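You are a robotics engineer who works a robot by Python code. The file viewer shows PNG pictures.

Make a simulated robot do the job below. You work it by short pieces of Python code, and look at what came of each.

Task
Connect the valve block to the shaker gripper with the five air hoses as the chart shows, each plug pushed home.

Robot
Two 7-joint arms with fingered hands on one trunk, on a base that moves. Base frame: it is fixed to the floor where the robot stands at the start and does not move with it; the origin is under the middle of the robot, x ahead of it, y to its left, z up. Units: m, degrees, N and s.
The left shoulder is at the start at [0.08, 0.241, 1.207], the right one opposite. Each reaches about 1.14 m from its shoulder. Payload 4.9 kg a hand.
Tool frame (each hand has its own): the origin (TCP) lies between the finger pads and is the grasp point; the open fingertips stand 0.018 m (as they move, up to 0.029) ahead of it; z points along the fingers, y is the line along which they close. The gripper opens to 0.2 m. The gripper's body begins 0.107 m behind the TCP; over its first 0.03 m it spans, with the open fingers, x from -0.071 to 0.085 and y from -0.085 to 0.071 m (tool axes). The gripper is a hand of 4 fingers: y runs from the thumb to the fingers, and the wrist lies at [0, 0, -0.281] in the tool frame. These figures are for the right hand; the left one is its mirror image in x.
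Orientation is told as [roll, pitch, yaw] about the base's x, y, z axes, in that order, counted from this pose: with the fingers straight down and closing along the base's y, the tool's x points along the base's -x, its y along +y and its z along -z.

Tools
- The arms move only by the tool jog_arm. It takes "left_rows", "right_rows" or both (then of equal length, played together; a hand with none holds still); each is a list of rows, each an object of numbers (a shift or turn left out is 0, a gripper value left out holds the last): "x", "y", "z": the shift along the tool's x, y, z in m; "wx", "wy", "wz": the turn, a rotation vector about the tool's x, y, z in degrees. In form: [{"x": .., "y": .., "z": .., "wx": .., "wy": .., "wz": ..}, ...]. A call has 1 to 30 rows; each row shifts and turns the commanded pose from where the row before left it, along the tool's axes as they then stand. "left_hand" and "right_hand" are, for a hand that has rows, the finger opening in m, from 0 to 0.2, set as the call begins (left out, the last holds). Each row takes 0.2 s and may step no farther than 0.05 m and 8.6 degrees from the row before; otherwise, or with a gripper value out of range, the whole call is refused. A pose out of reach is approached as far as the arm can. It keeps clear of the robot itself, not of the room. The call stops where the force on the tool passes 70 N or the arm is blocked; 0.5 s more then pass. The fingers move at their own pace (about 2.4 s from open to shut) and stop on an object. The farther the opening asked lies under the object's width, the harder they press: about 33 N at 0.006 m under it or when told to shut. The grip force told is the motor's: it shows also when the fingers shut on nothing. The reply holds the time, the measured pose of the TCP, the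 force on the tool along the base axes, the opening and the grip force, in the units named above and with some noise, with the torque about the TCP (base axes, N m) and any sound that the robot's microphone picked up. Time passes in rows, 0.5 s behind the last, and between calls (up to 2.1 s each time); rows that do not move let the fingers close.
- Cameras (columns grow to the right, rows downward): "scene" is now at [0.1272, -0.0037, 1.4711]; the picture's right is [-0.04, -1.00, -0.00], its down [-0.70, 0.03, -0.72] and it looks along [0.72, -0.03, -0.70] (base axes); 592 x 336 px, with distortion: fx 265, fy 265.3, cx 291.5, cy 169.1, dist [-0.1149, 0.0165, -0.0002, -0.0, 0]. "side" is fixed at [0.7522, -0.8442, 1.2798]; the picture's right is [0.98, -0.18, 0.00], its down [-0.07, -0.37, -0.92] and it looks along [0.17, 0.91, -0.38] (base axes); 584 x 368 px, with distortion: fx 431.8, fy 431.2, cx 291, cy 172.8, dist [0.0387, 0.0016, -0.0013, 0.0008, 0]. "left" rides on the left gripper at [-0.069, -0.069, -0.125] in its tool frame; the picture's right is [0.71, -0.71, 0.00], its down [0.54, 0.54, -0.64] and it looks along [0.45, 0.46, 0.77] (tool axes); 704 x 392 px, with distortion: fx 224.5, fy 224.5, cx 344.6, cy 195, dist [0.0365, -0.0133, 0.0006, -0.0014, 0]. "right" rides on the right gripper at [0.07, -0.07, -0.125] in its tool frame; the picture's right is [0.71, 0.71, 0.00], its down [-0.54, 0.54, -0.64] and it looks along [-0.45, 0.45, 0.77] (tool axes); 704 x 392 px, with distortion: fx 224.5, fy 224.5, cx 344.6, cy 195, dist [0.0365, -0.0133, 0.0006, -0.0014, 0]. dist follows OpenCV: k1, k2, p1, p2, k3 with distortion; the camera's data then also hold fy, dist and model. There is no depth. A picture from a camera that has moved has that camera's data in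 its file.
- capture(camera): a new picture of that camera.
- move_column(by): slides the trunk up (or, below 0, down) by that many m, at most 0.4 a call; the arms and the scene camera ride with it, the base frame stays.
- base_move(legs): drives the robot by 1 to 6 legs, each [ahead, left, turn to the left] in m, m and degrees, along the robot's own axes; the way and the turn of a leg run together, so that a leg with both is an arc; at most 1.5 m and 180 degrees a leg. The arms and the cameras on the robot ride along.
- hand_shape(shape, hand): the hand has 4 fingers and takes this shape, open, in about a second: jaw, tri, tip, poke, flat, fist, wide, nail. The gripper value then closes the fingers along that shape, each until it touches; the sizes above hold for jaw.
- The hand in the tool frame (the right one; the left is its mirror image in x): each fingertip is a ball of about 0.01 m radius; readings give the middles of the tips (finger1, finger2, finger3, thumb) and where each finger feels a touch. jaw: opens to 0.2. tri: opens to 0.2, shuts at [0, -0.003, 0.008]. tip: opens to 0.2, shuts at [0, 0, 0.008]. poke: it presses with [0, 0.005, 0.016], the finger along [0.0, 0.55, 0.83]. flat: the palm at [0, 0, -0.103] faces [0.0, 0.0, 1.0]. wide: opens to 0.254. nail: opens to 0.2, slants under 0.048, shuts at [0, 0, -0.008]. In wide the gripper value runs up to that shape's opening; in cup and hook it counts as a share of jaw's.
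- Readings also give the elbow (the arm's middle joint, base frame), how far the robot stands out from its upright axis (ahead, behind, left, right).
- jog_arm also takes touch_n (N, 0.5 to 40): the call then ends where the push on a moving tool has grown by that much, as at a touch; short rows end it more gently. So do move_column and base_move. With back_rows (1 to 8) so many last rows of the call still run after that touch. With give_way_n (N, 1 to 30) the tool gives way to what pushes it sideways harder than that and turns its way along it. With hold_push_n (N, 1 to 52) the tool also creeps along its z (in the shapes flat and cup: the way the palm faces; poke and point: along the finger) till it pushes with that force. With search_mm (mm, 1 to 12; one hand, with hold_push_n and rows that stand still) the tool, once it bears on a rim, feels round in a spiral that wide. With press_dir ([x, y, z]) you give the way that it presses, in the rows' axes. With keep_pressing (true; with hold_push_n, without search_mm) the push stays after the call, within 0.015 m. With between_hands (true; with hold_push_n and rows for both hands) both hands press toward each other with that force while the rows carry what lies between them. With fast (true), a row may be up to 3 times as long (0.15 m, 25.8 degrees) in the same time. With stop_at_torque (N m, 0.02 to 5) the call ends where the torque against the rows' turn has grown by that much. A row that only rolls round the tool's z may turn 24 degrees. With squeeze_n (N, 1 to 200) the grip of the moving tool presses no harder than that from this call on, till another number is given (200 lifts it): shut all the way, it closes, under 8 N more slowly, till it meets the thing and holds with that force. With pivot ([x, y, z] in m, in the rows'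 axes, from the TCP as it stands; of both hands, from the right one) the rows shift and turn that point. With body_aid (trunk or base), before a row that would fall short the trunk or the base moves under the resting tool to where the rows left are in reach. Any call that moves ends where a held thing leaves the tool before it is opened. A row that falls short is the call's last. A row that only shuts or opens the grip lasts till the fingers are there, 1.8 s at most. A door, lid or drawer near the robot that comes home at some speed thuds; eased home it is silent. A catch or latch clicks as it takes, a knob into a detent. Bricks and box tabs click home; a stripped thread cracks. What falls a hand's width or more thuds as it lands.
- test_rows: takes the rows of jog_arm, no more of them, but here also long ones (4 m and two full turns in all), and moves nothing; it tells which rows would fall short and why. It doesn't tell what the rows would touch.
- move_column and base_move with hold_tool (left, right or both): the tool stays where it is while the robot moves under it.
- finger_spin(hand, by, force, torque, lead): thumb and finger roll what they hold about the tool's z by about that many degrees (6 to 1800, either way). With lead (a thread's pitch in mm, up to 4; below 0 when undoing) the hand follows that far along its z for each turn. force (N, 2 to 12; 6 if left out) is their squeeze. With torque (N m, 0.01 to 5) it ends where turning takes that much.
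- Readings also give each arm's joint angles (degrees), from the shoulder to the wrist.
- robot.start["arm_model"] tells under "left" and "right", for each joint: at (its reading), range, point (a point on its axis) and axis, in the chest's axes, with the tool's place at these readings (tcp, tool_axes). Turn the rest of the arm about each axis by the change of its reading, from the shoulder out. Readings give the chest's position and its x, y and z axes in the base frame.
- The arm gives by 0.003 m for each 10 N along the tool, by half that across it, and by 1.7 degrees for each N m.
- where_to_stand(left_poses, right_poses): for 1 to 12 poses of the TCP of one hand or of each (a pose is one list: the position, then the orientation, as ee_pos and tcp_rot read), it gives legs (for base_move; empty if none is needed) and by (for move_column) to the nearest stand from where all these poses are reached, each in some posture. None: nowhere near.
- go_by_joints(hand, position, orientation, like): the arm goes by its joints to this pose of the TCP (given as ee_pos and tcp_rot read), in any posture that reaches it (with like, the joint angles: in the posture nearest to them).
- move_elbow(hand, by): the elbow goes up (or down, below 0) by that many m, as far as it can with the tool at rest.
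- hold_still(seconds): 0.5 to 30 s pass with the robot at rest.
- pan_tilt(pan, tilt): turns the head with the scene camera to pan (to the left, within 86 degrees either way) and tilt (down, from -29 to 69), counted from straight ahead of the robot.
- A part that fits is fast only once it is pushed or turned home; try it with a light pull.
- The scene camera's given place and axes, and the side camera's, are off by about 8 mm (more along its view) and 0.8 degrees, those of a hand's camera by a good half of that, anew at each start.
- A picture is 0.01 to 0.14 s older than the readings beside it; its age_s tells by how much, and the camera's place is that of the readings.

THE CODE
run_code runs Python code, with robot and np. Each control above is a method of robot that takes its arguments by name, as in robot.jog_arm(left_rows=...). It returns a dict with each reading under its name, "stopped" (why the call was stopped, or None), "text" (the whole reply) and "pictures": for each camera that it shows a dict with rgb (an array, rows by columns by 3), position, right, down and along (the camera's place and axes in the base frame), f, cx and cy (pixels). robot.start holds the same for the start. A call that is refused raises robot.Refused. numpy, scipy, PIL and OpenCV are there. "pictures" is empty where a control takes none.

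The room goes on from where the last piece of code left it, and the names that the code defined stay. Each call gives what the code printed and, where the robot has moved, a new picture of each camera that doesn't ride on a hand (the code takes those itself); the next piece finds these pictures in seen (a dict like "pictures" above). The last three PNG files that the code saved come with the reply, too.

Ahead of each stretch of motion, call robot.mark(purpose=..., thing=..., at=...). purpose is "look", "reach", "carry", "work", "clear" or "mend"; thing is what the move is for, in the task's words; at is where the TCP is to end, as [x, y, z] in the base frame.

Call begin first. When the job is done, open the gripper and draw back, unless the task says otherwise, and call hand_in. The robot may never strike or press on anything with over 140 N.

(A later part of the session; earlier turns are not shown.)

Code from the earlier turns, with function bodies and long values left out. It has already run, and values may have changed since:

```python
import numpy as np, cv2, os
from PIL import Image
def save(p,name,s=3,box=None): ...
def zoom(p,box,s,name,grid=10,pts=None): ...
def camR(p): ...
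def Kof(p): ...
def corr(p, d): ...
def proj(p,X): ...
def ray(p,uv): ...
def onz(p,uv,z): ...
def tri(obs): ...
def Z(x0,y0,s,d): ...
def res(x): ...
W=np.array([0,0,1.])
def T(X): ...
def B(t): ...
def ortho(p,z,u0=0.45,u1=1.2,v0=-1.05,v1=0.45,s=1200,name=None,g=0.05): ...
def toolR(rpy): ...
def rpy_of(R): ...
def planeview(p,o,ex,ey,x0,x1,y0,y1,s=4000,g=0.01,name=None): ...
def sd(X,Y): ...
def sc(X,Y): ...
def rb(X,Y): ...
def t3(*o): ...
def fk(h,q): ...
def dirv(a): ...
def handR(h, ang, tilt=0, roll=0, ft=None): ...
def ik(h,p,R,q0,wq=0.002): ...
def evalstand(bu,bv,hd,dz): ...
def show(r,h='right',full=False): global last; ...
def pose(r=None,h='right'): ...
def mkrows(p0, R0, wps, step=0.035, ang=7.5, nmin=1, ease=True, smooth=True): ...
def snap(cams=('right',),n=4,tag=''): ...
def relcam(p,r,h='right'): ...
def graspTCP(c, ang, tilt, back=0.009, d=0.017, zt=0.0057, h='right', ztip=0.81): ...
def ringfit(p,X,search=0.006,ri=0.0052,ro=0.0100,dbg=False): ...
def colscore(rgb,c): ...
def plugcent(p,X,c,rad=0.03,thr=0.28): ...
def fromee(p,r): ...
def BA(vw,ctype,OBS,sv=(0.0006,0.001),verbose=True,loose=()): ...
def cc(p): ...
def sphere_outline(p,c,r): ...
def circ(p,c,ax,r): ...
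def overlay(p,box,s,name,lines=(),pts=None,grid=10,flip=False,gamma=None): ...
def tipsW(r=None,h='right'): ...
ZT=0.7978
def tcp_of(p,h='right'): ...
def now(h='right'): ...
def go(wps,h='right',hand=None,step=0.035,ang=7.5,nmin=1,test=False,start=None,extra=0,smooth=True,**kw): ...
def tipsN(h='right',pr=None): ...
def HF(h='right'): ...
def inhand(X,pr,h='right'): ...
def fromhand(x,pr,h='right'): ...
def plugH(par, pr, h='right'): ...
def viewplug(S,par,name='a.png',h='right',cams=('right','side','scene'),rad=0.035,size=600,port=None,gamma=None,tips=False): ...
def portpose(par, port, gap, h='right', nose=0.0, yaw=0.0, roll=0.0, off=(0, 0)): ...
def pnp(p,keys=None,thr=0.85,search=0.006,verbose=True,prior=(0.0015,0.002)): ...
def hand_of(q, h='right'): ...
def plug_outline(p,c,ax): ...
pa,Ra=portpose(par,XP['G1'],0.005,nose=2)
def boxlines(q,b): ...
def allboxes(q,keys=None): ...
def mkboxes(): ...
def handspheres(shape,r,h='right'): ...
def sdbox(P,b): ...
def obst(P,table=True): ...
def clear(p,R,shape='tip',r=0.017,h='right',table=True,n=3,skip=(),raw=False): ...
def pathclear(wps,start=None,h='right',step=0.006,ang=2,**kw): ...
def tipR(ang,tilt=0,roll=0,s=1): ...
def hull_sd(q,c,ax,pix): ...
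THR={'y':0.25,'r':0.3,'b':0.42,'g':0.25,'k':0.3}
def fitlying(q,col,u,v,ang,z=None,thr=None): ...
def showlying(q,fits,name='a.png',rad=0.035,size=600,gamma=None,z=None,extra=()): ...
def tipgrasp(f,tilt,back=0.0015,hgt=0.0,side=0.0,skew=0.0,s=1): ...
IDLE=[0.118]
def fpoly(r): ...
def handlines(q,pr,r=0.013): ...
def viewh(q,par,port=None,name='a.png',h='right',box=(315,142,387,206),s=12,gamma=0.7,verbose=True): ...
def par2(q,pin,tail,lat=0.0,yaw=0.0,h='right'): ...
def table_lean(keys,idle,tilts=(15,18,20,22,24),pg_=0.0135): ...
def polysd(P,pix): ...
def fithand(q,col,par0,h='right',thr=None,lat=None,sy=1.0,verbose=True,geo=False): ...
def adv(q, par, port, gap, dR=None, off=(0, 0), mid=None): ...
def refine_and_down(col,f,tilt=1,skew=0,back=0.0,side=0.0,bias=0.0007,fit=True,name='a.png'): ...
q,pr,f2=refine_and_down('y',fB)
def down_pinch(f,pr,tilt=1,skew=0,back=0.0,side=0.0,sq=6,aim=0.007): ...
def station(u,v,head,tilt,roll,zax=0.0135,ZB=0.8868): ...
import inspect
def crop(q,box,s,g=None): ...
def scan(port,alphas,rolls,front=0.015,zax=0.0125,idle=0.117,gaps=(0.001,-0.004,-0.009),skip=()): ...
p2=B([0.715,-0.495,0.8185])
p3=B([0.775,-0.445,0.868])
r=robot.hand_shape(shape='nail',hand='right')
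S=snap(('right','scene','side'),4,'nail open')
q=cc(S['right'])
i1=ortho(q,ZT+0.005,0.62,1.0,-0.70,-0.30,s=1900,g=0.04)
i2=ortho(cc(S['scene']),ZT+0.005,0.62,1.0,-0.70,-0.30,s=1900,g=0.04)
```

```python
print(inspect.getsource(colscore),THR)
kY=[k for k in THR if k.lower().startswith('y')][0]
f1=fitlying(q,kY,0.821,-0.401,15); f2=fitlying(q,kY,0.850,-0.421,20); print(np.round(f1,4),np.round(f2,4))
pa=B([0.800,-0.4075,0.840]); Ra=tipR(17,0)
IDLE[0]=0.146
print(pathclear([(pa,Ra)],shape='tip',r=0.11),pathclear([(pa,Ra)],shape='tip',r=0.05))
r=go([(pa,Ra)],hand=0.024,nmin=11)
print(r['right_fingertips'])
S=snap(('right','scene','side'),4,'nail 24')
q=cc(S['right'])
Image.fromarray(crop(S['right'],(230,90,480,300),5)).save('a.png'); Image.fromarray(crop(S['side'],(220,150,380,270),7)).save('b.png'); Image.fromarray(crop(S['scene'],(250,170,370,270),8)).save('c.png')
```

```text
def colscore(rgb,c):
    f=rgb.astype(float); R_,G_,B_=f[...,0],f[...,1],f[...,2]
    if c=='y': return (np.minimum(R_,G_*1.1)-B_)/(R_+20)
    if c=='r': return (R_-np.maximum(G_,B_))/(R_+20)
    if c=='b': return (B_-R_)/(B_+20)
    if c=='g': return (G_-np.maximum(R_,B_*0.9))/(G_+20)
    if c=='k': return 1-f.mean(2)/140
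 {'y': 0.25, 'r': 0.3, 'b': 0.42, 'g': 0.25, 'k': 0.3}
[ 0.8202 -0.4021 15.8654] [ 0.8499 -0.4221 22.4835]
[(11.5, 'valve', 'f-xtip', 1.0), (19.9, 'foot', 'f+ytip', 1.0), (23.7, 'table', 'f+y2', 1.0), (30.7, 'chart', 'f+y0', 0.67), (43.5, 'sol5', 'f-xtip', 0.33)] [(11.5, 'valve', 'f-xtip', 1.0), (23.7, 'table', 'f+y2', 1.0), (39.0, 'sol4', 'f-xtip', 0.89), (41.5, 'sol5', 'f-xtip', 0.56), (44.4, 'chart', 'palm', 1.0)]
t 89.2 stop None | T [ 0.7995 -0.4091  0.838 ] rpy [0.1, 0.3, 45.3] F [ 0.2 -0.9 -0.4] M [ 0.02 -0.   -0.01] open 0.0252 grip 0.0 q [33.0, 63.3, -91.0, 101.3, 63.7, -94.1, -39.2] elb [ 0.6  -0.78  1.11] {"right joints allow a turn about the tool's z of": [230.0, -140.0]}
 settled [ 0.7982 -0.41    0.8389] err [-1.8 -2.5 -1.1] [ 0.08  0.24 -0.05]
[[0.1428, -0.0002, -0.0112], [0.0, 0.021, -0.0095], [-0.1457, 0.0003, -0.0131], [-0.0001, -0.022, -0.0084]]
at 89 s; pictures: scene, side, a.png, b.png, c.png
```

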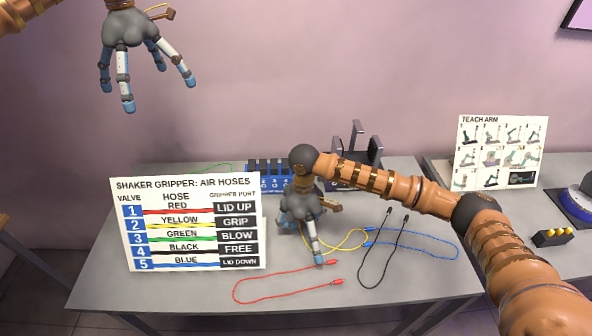

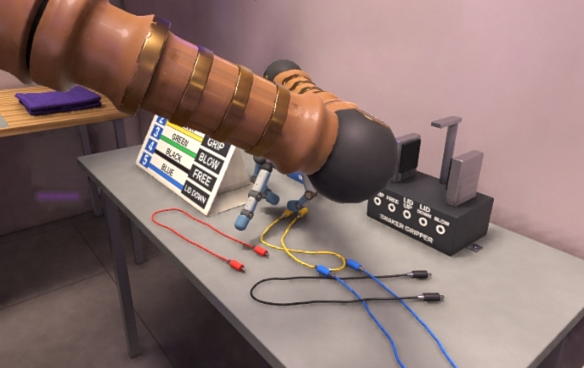

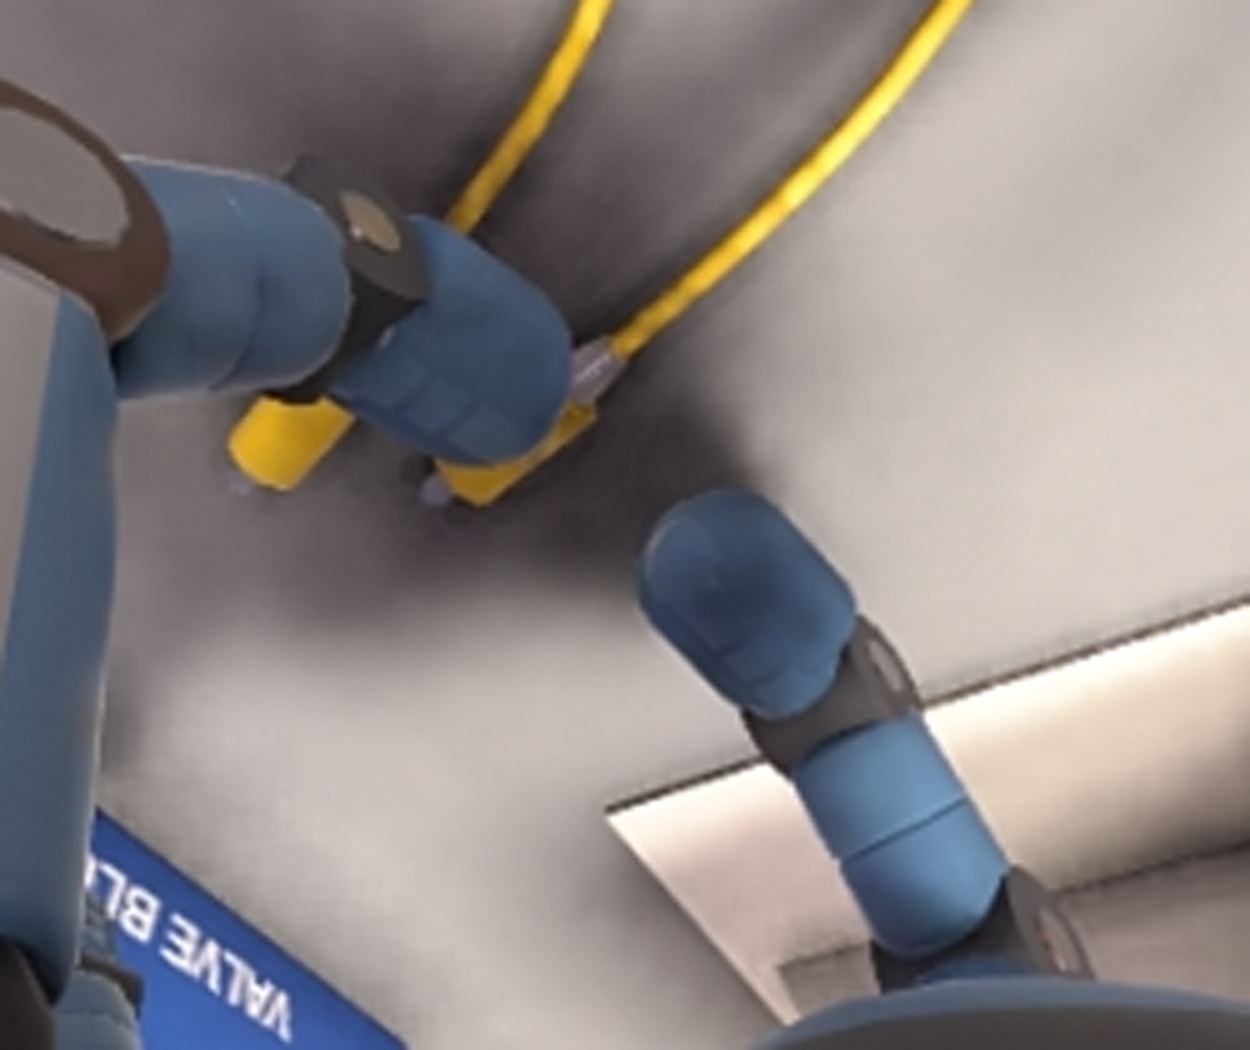

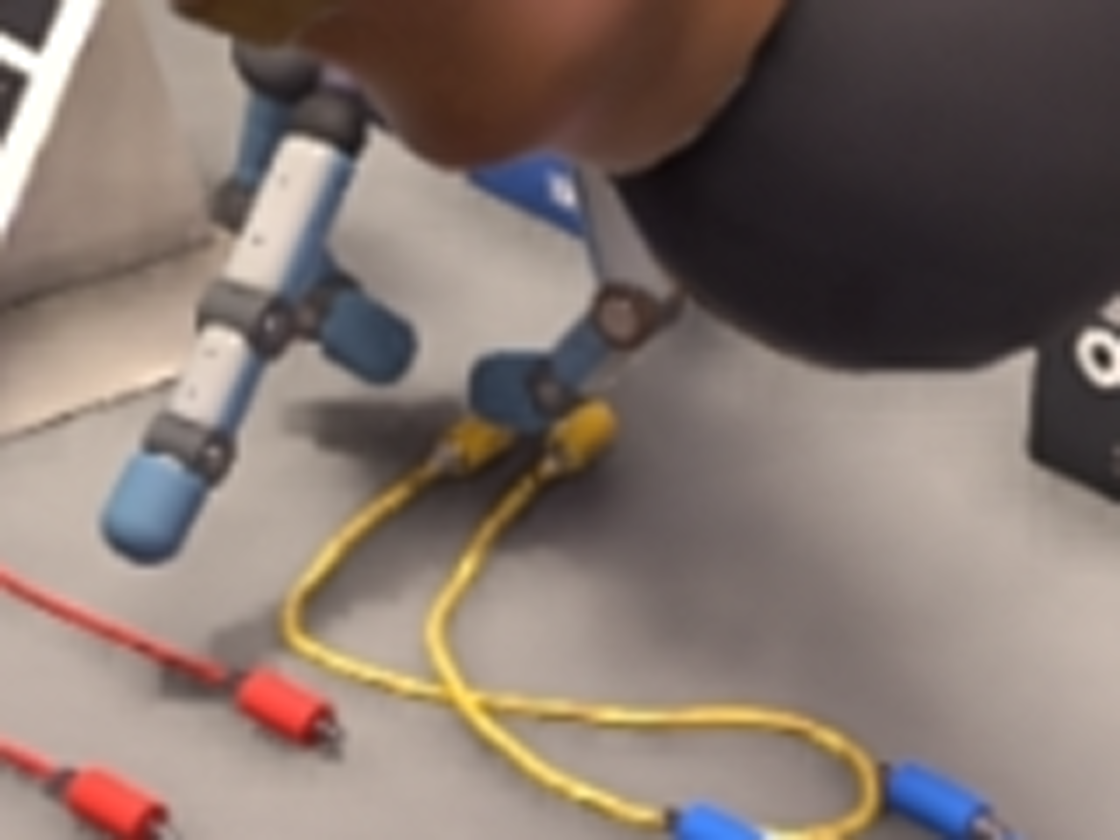

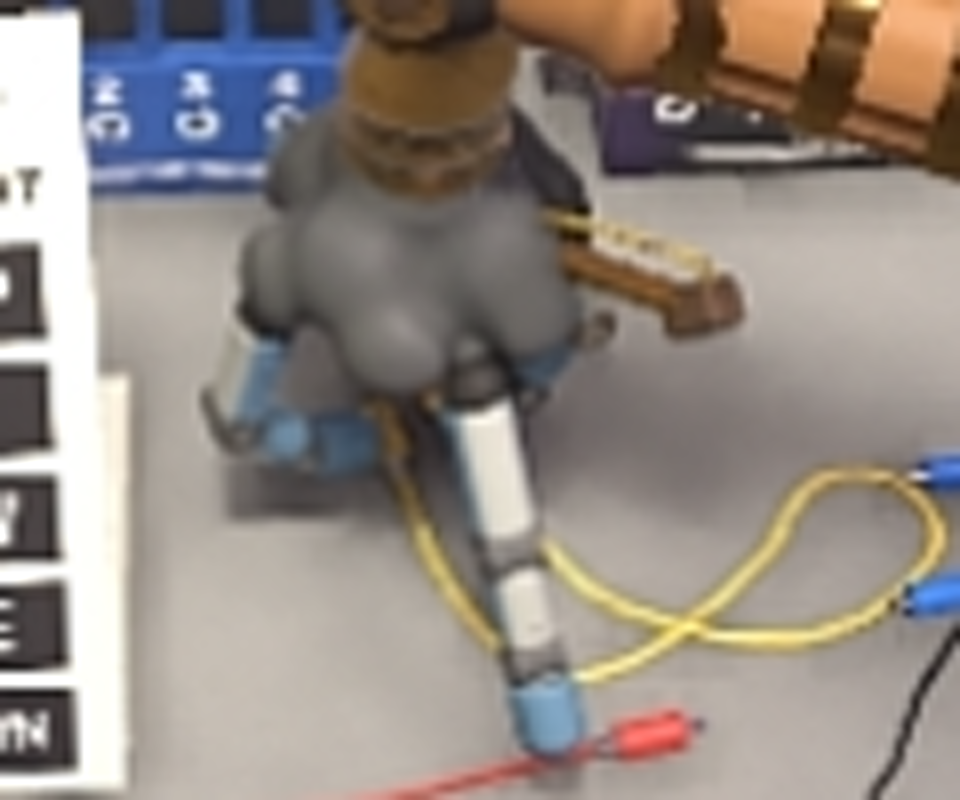

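```python
R20=tipR(20,0)
pb=B([0.803,-0.462,0.8185]); pe=B([0.755,-0.522,0.8185])
robot.mark(purpose='mend',thing='yellow hose',at=[float(x) for x in pe])
r=go([(pb+0.018*W,R20),(pb+0.001*W,R20)],hand=0.052,step=0.016); print(r['right_fingertips'])
S=snap(('right',),3,'hook2'); q=cc(S['right']); pr=hand_of(q)
im=ortho(q,ZT+0.004,0.70,0.90,-0.58,-0.36,s=4000,g=0.02)
for t in r['right_fingertips']:
    X=T(pr[0]+pr[1]@np.array(t)); print(X); cv2.circle(im,(int((-0.36-X[1])*4000),int((0.90-X[0])*4000)),40,(255,0,0),1)
Image.fromarray(im).save('a.png')
```

```text
t 90.8 stop None | T [ 0.8046 -0.4649  0.8181] rpy [-0.1, 0.0, 48.6] F [-0.4 -0.3  0.2] M [-0.01  0.   -0.03] open 0.0509 grip 0.0 q [39.4, 63.2, -94.0, 102.1, 62.8, -91.8, -46.9] elb [ 0.58 -0.82  1.11] {"right joints allow a turn about the tool's z of": [240.0, -130.0]}
 settled [ 0.8036 -0.4643  0.8179] err [ 0.6 -2.3 -1.6] [ 0.05 -0.02  0.17]
[[0.1461, 0.0003, -0.012], [0.001, 0.035, -0.0049], [-0.1457, 0.0003, -0.0131], [0.0009, -0.0352, -0.0047]]
[ 0.6664 -0.5144  0.8298]
[ 0.7906 -0.4318  0.8228]
[ 0.9403 -0.4138  0.8311]
[ 0.8149 -0.4977  0.8226]
at 91 s; pictures: scene, side, a.png
```

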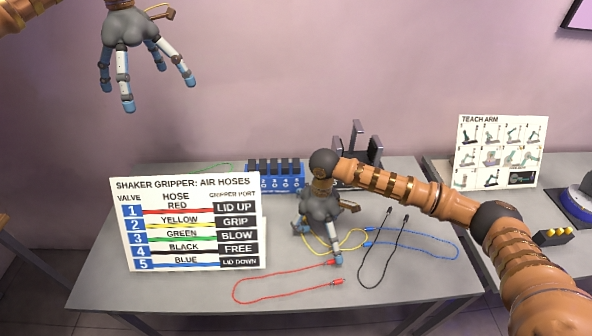

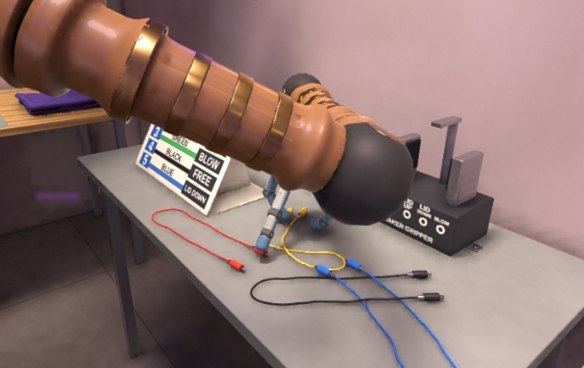

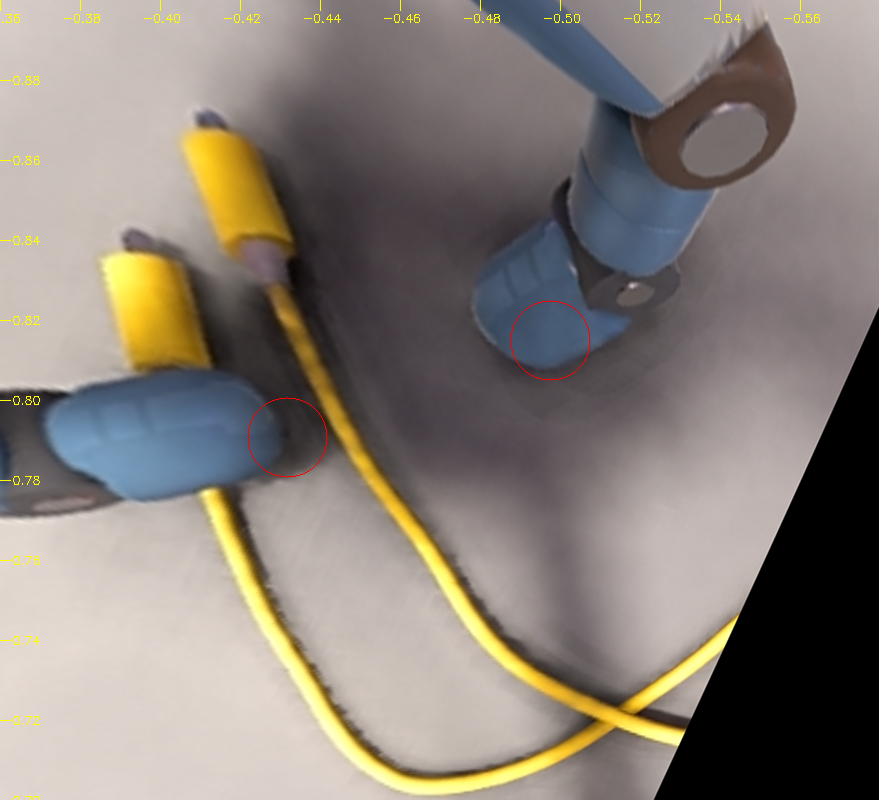

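```python
Rl=tipR(20,-1,-15); tl=np.array([0.0,0.035,-0.005])
pb=B([0.790,-0.430,0.8100])-Rl@tl; pe=B([0.742,-0.492,0.8100])-Rl@tl
print(T(pb),T(pe),pathclear([(pb,Rl),(pe,Rl)],shape='tip',r=0.035,table=False))
robot.mark(purpose='mend',thing='yellow hose',at=[float(x) for x in pe])
r=go([(pb+0.001*W,Rl)],step=0.005,ang=4)
r=go([(pe,Rl)],step=0.016,hold_push_n=1.5,start=(pb+0.001*W,Rl))
S=snap(('right','scene'),3,'hook2 end'); q=cc(S['right']); pr=hand_of(q)
i1=ortho(q,ZT+0.005,0.66,0.92,-0.62,-0.34,s=2700,g=0.04); i2=ortho(cc(S['scene']),ZT+0.005,0.66,0.92,-0.62,-0.34,s=2700,g=0.04)
Image.fromarray(np.hstack([i1,i2])).save('a.png')
```

```text
[ 0.8019 -0.463   0.8142] [ 0.7539 -0.525   0.8142] [(10.4, 'valve', 'f-xtip', 0.05), (46.2, 'chart', 'wristball', 0.38), (56.5, 'sol5', 'f-xtip', 0.05), (64.4, 'sol4', 'f-xtip', 0.05), (72.6, 'base', 'f-xtip', 0.95)]
t 92.3 stop None | T [ 0.8035 -0.4619  0.8152] rpy [-15.0, 1.1, 48.4] F [-0.6  0.2  0.3] M [ 0.02  0.04 -0.01] open 0.0508 grip 0.0 q [31.3, 66.3, -97.8, 101.1, 56.6, -99.8, -38.5] elb [ 0.62 -0.77  1.13] {"right joints allow a turn about the tool's z of": [220.0, -140.0]}
 settled [ 0.803 -0.462  0.816] err [1.1 1.  0.7] [-0.07  0.03  0.17]
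t 94.0 stop None | T [ 0.7551 -0.5228  0.8162] rpy [-14.9, 1.0, 48.3] F [0.  0.2 2. ] M [ 0.06 -0.01 -0.03] open 0.0524 grip 0.1 q [42.1, 65.9, -102.1, 112.0, 54.7, -100.9, -37.8] elb [ 0.58 -0.84  1.12] {"right joints allow a turn about the tool's z of": [220.0, -150.0]}
 settled [ 0.7551 -0.5229  0.8172] err [1.2 2.2 2.9] [0.16 0.05 0.31]
at 94 s; pictures: scene, side, a.png
```

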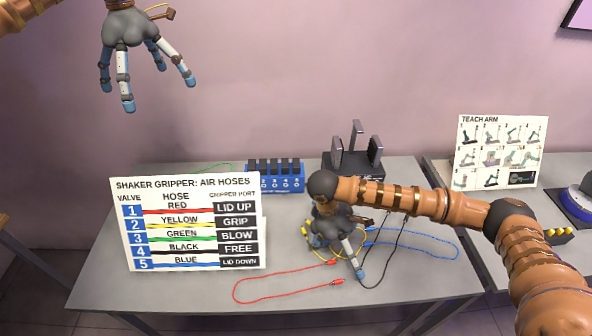

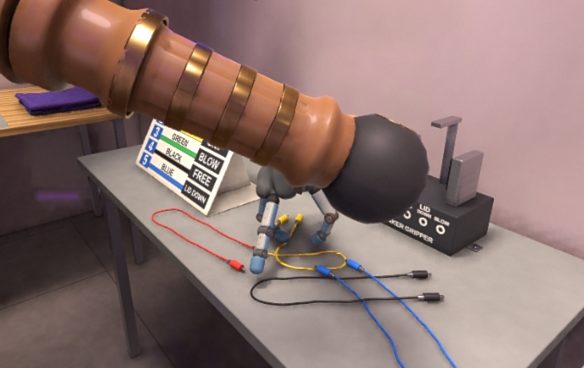

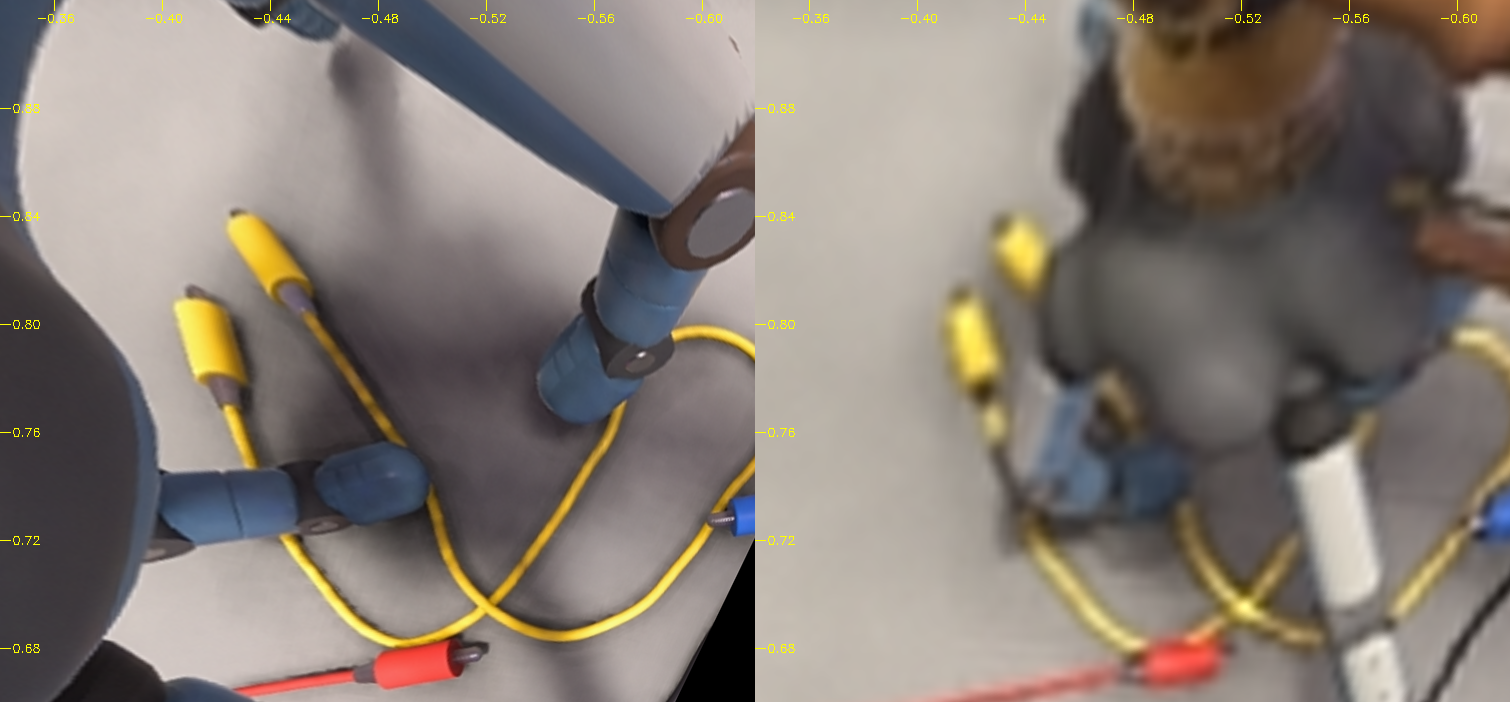

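```python
f2=fitlying(q,'y',0.823,-0.440,35); f1=fitlying(q,'y',0.793,-0.419,17); print(np.round(f1,4),np.round(f2,4))
Rh=tipR(-8,0,0)
p0=B([0.826,-0.441,0.8085]); p1=B([0.822,-0.472,0.8085])
w=[(B([0.775,-0.50,0.834]),tipR(12,0,-10)),(p0+0.022*W,Rh),(p0,Rh)]
print(pathclear(w,shape='tip',r=0.035,table=False),pathclear([(p1,tipR(-3,0,0))],start=(p0,Rh),shape='tip',r=0.035,table=False))
robot.mark(purpose='reach',thing='yellow hose plug',at=[float(x) for x in p1])
r=go(w[:2]+[(p0+0.012*W,Rh)],step=0.025)
S=snap(('right',),3,'straddle'); q=cc(S['right']); pr=hand_of(q)
im=ortho(q,ZT+0.008,0.74,0.90,-0.53,-0.35,s=5000,g=0.02)
for t in r['right_fingertips']:
    X=T(pr[0]+pr[1]@np.array(t)); print(X); cv2.circle(im,(int((-0.35-X[1])*5000),int((0.90-X[0])*5000)),50,(255,0,0),1)
Image.fromarray(im).save('a.png')
```

```text
[ 0.7924 -0.42   16.1768] [ 0.823  -0.441  35.6379]
[(4.8, 'valve', 'f-xtip', 0.65), (41.0, 'sol5', 'f-x1', 0.74), (43.2, 'base', 'f-xtip', 0.87), (72.7, 'sol4', 'f-x1', 0.74), (79.0, 'foot', 'f+y1', 1.0)] [(14.4, 'valve', 'f-xtip', 0.17), (24.9, 'base', 'f-xtip', 1.0), (57.1, 'sol5', 'f-x1', 0.17), (82.9, 'jawL', 'f-xtip', 1.0), (83.4, 'foot', 'f+y1', 0.17)]
t 95.8 stop None | T [ 0.8244 -0.4391  0.8211] rpy [-0.1, 0.0, 20.3] F [-0.1 -0.  -0.1] M [ 0.03 -0.01 -0.01] open 0.0516 grip 0.0 q [34.8, 59.1, -87.6, 97.6, 59.2, -95.8, -21.3] elb [ 0.59 -0.78  1.08] {"right joints allow a turn about the tool's z of": [210.0, -160.0]}
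 settled [ 0.8248 -0.4396  0.8219] err [-1.2  1.4  1.4] [-0.12 -0.16 -0.11]
[ 0.6802 -0.4186  0.8334]
[ 0.83   -0.4042  0.8279]
[ 0.9691 -0.4596  0.8356]
[ 0.819  -0.4741  0.8267]
at 96 s; pictures: scene, side, a.png
```

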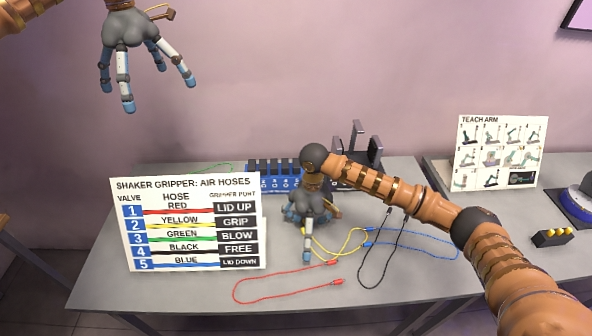

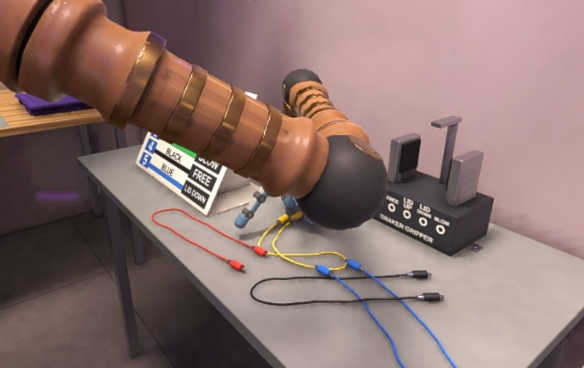

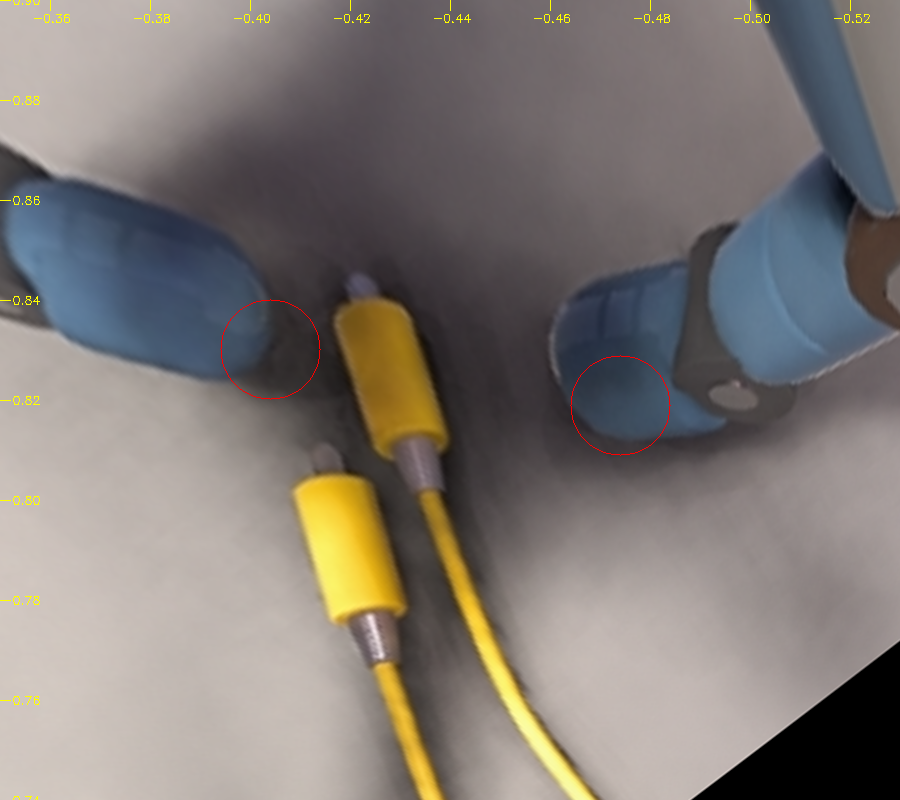

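```python
Rh2=tipR(-2,0,0)
p0=B([0.826,-0.4385,0.8085]); p1=B([0.823,-0.463,0.8065])
print(pathclear([(p1,Rh2)],start=(p0,Rh),shape='tip',r=0.035,table=False))
r=go([(p0,Rh)],step=0.007)
r=go([(p1,Rh2)],start=(p0,Rh),step=0.007,hand=0.022)
r=go([(p1-0.009*W,Rh2)],start=(p1,Rh2),step=0.003,touch_n=2,smooth=False)
print(r['right_fingertips'])
S=snap(('right',),3,'nail down'); q=cc(S['right']); pr=hand_of(q)
im=ortho(q,ZT+0.008,0.74,0.90,-0.53,-0.35,s=5000,g=0.02)
for t in r['right_fingertips']:
    X=T(pr[0]+pr[1]@np.array(t)); print(X); cv2.circle(im,(int((-0.35-X[1])*5000),int((0.90-X[0])*5000)),50,(255,0,0),1)
Image.fromarray(im).save('a.png'); Image.fromarray(crop(S['right'],(280,110,440,250),6)).save('b.png')
```

```text
[(10.7, 'valve', 'f-xtip', 0.2), (36.4, 'base', 'f-xtip', 1.0), (55.2, 'sol5', 'f-x1', 0.2), (80.7, 'foot', 'f+y1', 0.2), (88.5, 'sol4', 'f-x1', 0.6)]
t 97.3 stop None | T [ 0.8272 -0.4392  0.8066] rpy [0.0, -0.1, 20.4] F [ 0.7 -0.2  0.8] M [-0.04  0.02 -0.02] open 0.0516 grip 0.0 q [34.9, 58.3, -88.2, 96.4, 58.2, -94.7, -22.1] elb [ 0.59 -0.78  1.08] {"right joints allow a turn about the tool's z of": [210.0, -160.0]}
 settled [ 0.8258 -0.4391  0.8085] err [-0.2 -0.6 -0. ] [ 0.08 -0.01 -0.01]
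t 98.7 stop None | T [ 0.8239 -0.4647  0.8041] rpy [-0.1, 0.0, 26.4] F [-0.   0.6 -0.3] M [-0.04  0.02  0.02] open 0.0224 grip 0.0 q [38.0, 58.8, -89.8, 97.8, 58.8, -94.1, -29.3] elb [ 0.57 -0.8   1.08] {"right joints allow a turn about the tool's z of": [220.0, -150.0]}
 settled [ 0.8227 -0.4639  0.8043] err [-0.3 -0.9 -2.2] [-0.24  0.04 -0.01]
t 100.0 stop stopped in row 3 (right hand): the force on the tool changed by as much as was asked; the commanded pose now lies on the row's line, as far along as the tool got | T [ 0.825  -0.4646  0.8012] rpy [-0.1, 0.1, 26.4] F [-0.8 -0.2  0.3] M [ 0.   -0.01  0.  ] open 0.0225 grip 0.1 q [37.9, 58.7, -89.8, 97.4, 58.6, -93.9, -29.5] elb [ 0.57 -0.8   1.08] {'right_touch': [None, [-0.0002, 0.021, 0.001], None, None], "right joints allow a turn about the tool's z of": [220.0, -150.0], 'stopped in row 3 (right hand)': "the force on the tool changed by as much as was asked; the commanded pose now lies on the row's line, as far along as the tool got"}
 settled [ 0.824  -0.4636  0.8023] err [ 1.  -0.6  4.8] [-0.1   0.08 -0.09]
[[0.1459, -0.0012, -0.0119], [0.0, 0.0209, -0.0078], [-0.1455, 0.0002, -0.0128], [-0.0001, -0.0209, -0.008]]
[ 0.6782 -0.4594  0.8144]
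[ 0.8248 -0.4427  0.81  ]
[ 0.9694 -0.4687  0.8149]
[ 0.8233 -0.4845  0.8103]
at 100 s; pictures: scene, side, a.png, b.png
```

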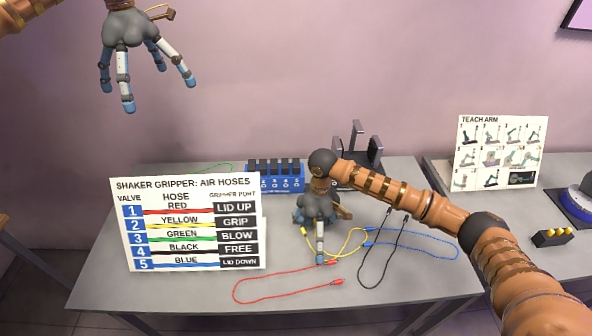

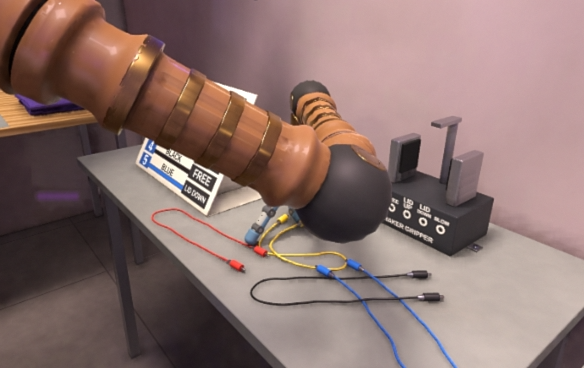

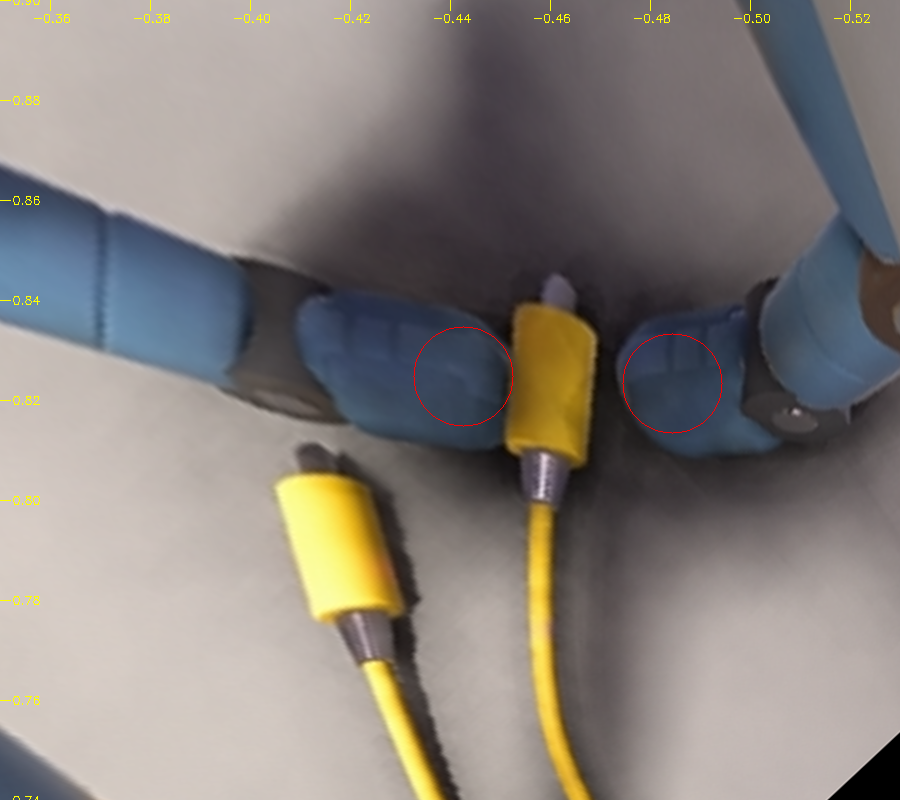

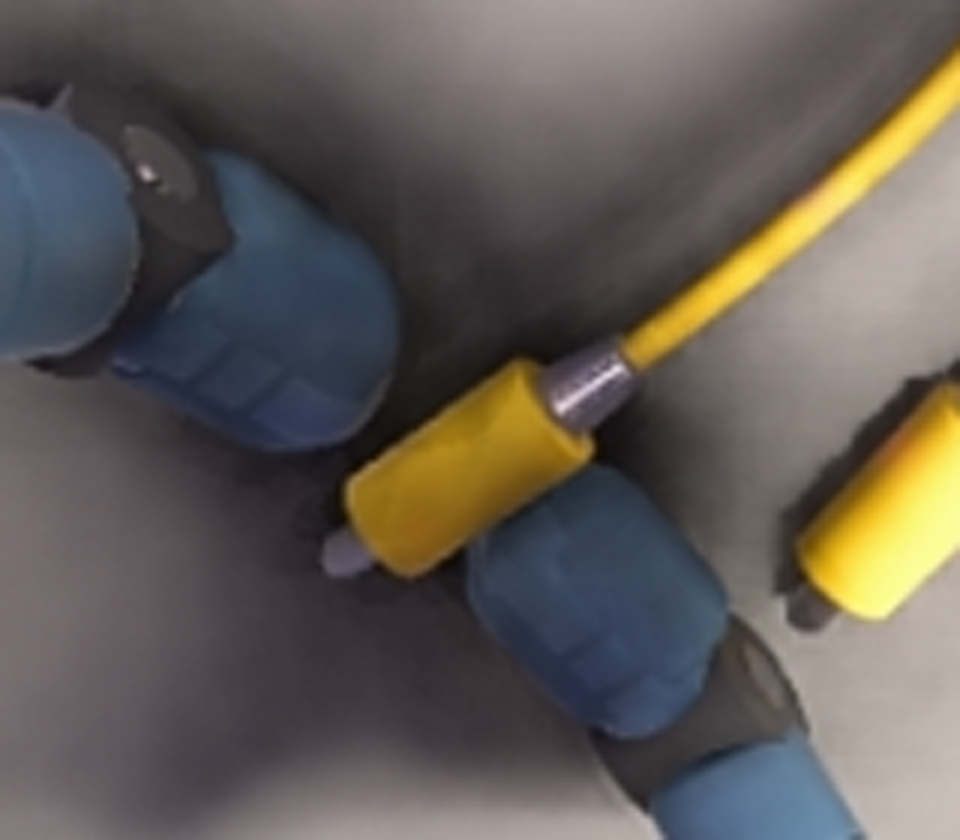

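```python
robot.mark(purpose='reach',thing='yellow hose plug',at=[float(x) for x in B([0.8215,-0.4625,0.8025])])
d=pr[1].T@(B([-0.003,0.001,0.0005]))
r=robot.jog_arm(right_rows=[dict(x=float(d[0]),y=float(d[1]),z=float(d[2]))]+[dict(x=0.0)]*3,right_hand=0.0,squeeze_n=4); show(r); print(r['right_fingertips'])
S=snap(('right',),3,'nail closed')
Image.fromarray(crop(S['right'],(280,110,440,250),6)).save('a.png')
```

```text
t 101.2 stop None | T [ 0.8215 -0.4639  0.8027] rpy [-0.2, 0.1, 26.4] F [0.4 0.3 1.1] M [-0.02 -0.01  0.01] open 0.0091 grip 4.1 q [38.1, 58.5, -90.0, 97.9, 58.5, -94.1, -29.1] elb [ 0.57 -0.8   1.08] {'left_mean force': [-0.22, -0.13, -0.04], 'right_mean force': [0.11, 0.02, 0.31], 'right_touch': [[0.1377, -0.0006, 0.0018], [0.0013, 0.0066, -0.006], [-0.1378, 0.0, 0.0029], [0.0002, -0.0064, -0.0055]], "right joints allow a turn about the tool's z of": [220.0, -150.0]}
[[0.1381, -0.0005, -0.0068], [0.0004, 0.0153, -0.0078], [-0.1377, -0.0002, -0.0075], [0.0002, -0.0137, -0.0081]]
at 101 s; pictures: scene, side, a.png
```

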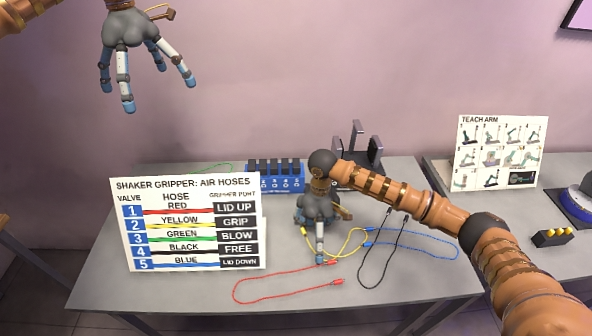

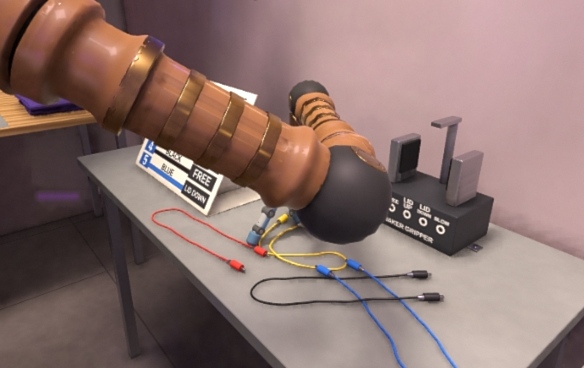

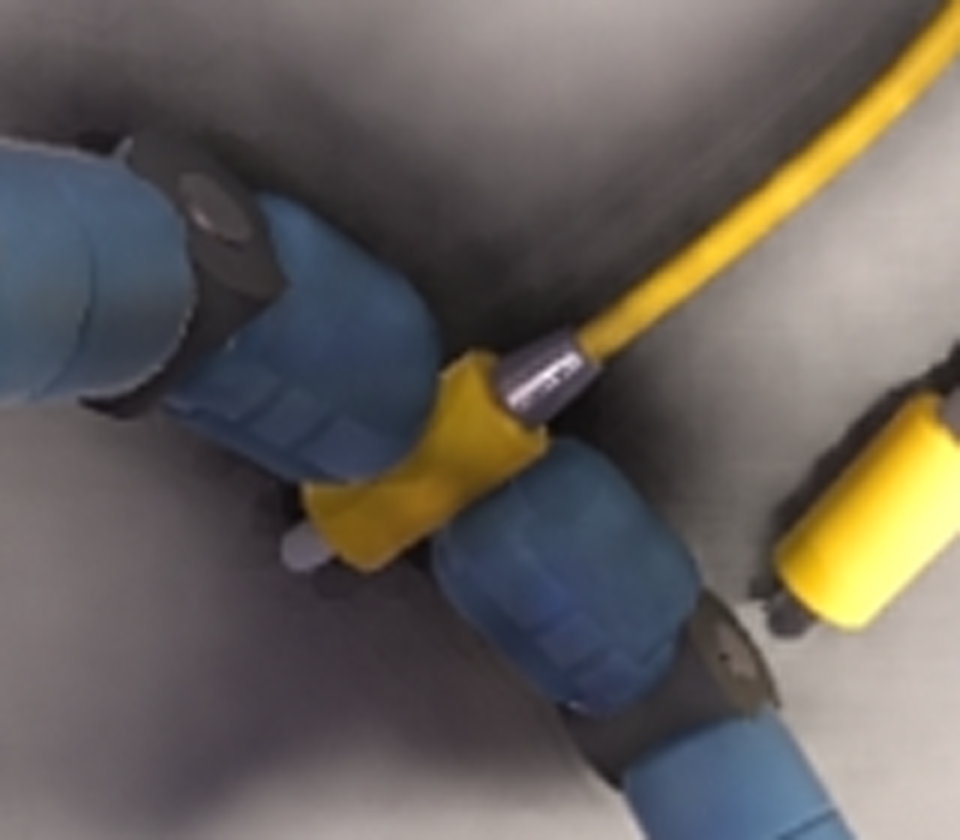

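```python
robot.mark(purpose='carry',thing='yellow hose plug',at=[float(x) for x in B([0.83,-0.47,0.85])])
r=go([(B([0.8215,-0.464,0.815]),Rh2),(B([0.828,-0.470,0.850]),tipR(-2,5,0))],step=0.012)
print(r['right_fingertips'])
S=snap(('right','side'),3,'nail lifted')
Image.fromarray(crop(S['right'],(280,110,440,250),6)).save('a.png')
```

```text
t 102.5 stop None | T [ 0.8284 -0.4704  0.8485] rpy [-0.2, -4.9, 26.2] F [ 0.6 -0.1 -0.8] M [ 0.01 -0.    0.03] open 0.0071 grip 3.7 q [39.7, 60.6, -88.3, 103.9, 56.9, -96.1, -26.7] elb [ 0.58 -0.81  1.09] {'right_touch': [None, [0.0011, 0.0073, -0.0062], None, [0.0003, -0.0061, -0.0067]], "right joints allow a turn about the tool's z of": [220.0, -150.0]}
 settled [ 0.8286 -0.4703  0.8498] err [ 0.6 -0.3 -0.2] [-0.25  0.18 -0.14]
[[0.1267, -0.0005, -0.0003], [-0.0009, 0.0152, -0.0071], [-0.1278, 0.0002, -0.0001], [0.0, -0.0143, -0.0075]]
at 103 s; pictures: scene, side, a.png
```

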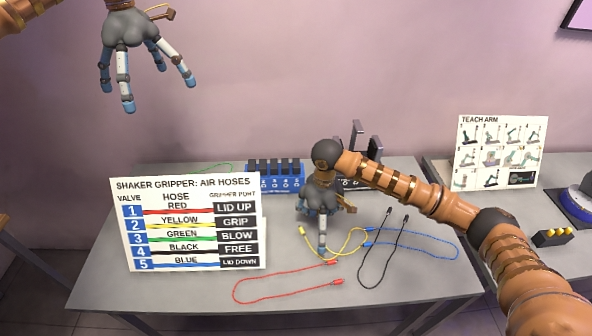

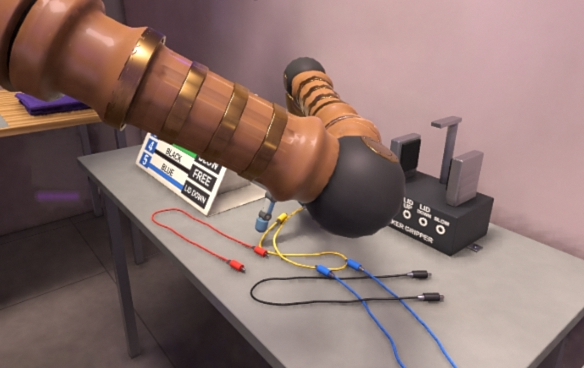

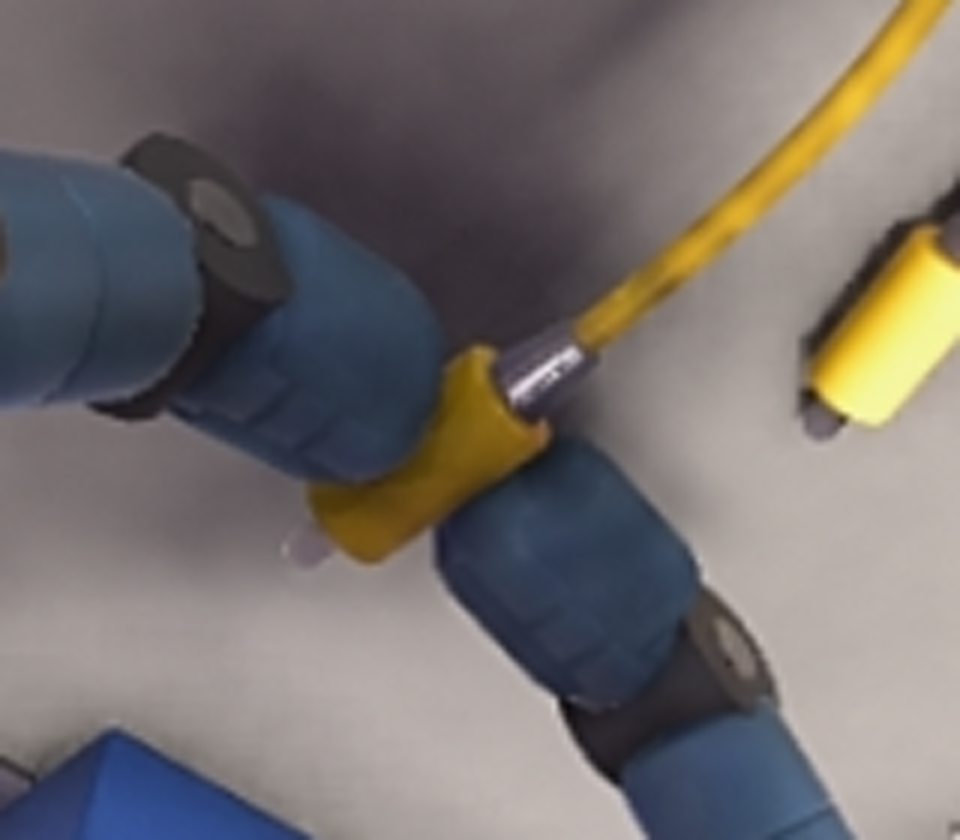

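```python
Rt=tipR(-2,17,0); pt_=B([0.86,-0.472,0.856])
robot.mark(purpose='carry',thing='yellow hose plug',at=[float(x) for x in pt_])
r=go([(pt_,Rt)],step=0.02); print(r['right_fingertips'])
for z in (0.845,0.836):
    r=go([(B([0.86,-0.472,z]),Rt)],step=0.003,touch_n=9,extra=2,smooth=False); print(r['right_fingertips'])
    if r['stopped']: break
```

```text
t 103.4 stop None | T [ 0.8607 -0.4704  0.8552] rpy [-0.1, -16.8, 26.3] F [0.1 0.3 0.4] M [ 0.04 -0.    0.  ] open 0.0071 grip 4.0 q [41.9, 60.7, -91.5, 108.0, 45.9, -90.5, -24.1] elb [ 0.57 -0.83  1.09] {'right_touch': [None, [0.0018, 0.0069, -0.0068], None, [-0.0004, -0.006, -0.0059]], "right joints allow a turn about the tool's z of": [240.0, -180.0]}
 settled [ 0.8581 -0.4706  0.8538] err [-1.9  1.4 -2.2] [-0.03  0.16 -0.09]
[[0.1267, -0.0005, -0.0003], [-0.0009, 0.0152, -0.0071], [-0.1278, 0.0002, -0.0001], [0.0, -0.0143, -0.0075]]
t 105.1 stop None | T [ 0.8597 -0.4724  0.8468] rpy [0.4, -17.0, 26.6] F [-0.3 -0.1 -0.3] M [-0.    0.04  0.02] open 0.0071 grip 4.0 q [42.5, 60.2, -92.1, 107.8, 45.3, -89.4, -24.8] elb [ 0.56 -0.83  1.09] {'left_mean force': [0.34, -0.37, 0.23], 'right_mean force': [0.18, -0.12, 0.05], 'right_touch': [None, [0.0016, 0.0073, -0.0058], None, [0.0002, -0.0057, -0.0056]], "right joints allow a turn about the tool's z of": [240.0, -180.0]}
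 settled [ 0.859  -0.4727  0.8479] err [-1.  -0.7  2.9] [ 0.37 -0.09  0.14]
[[0.1267, -0.0005, -0.0003], [-0.0009, 0.0152, -0.0071], [-0.1278, 0.0002, -0.0001], [0.0, -0.0143, -0.0075]]
t 106.6 stop stopped in row 5 (right hand): the force on the tool changed by as much as was asked; the commanded pose now lies on the row's line, as far along as the tool got | T [ 0.8609 -0.4727  0.8433] rpy [0.0, -16.0, 26.5] F [ 1.1 -0.6  3.3] M [ 0.06  0.39 -0.02] open 0.0071 grip 4.2 q [42.0, 60.2, -91.8, 106.6, 46.0, -89.7, -25.4] elb [ 0.56 -0.83  1.09] {'right_touch': [[0.132, 0.0003, 0.0066], [0.001, 0.0069, -0.006], None, [0.0001, -0.0057, -0.0059]], "right joints allow a turn about the tool's z of": [240.0, -180.0], 'stopped in row 5 (right hand)': "the force on the tool changed by as much as was asked; the commanded pose now lies on the row's line, as far along as the tool got"}
 settled [ 0.8606 -0.4733  0.8442] err [ 0.6 -1.3  8.2] [-0.01  1.03  0.2 ]
[[0.1267, -0.0005, -0.0003], [-0.0009, 0.0152, -0.0071], [-0.1278, 0.0002, -0.0001], [0.0, -0.0143, -0.0075]]
at 107 s; pictures: scene, side
```

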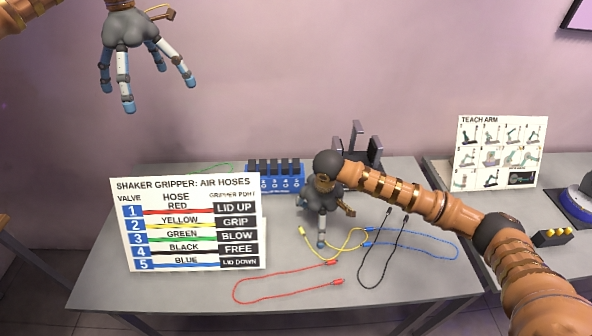

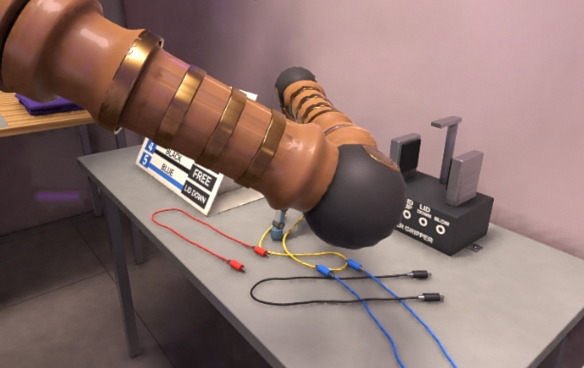

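```python
p_,R_=now()
r=go([(B([0.878,-0.4735,0.8395]),Rt)],step=0.004,touch_n=9,extra=2,smooth=False,start=(B([0.860,-0.4725,0.8432]),tipR(-2,16.6,0))); print(r['right_fingertips'])
```

```text
t 108.4 stop None | T [ 0.8772 -0.4736  0.8394] rpy [-0.1, -16.2, 26.3] F [-1.7  0.1  3.8] M [0.03 0.66 0.01] open 0.0071 grip 3.7 q [40.7, 60.4, -91.0, 103.8, 46.0, -88.7, -26.5] elb [ 0.57 -0.82  1.09] {'left_mean force': [0.06, 0.29, 0.11], 'right_mean force': [-2.41, -0.98, 5.24], 'right_touch': [[0.1376, 0.0009, 0.0014], [0.0012, 0.0072, -0.0065], None, [0.0002, -0.0055, -0.006]], "right joints allow a turn about the tool's z of": [240.0, -180.0]}
 settled [ 0.8766 -0.4741  0.8417] err [-1.4 -0.6  2.2] [-0.07  0.83 -0.17]
[[0.1352, -0.0005, -0.0053], [-0.0009, 0.0152, -0.0071], [-0.1274, -0.0006, 0.0008], [0.0, -0.0143, -0.0075]]
at 108 s; pictures: scene, side
```

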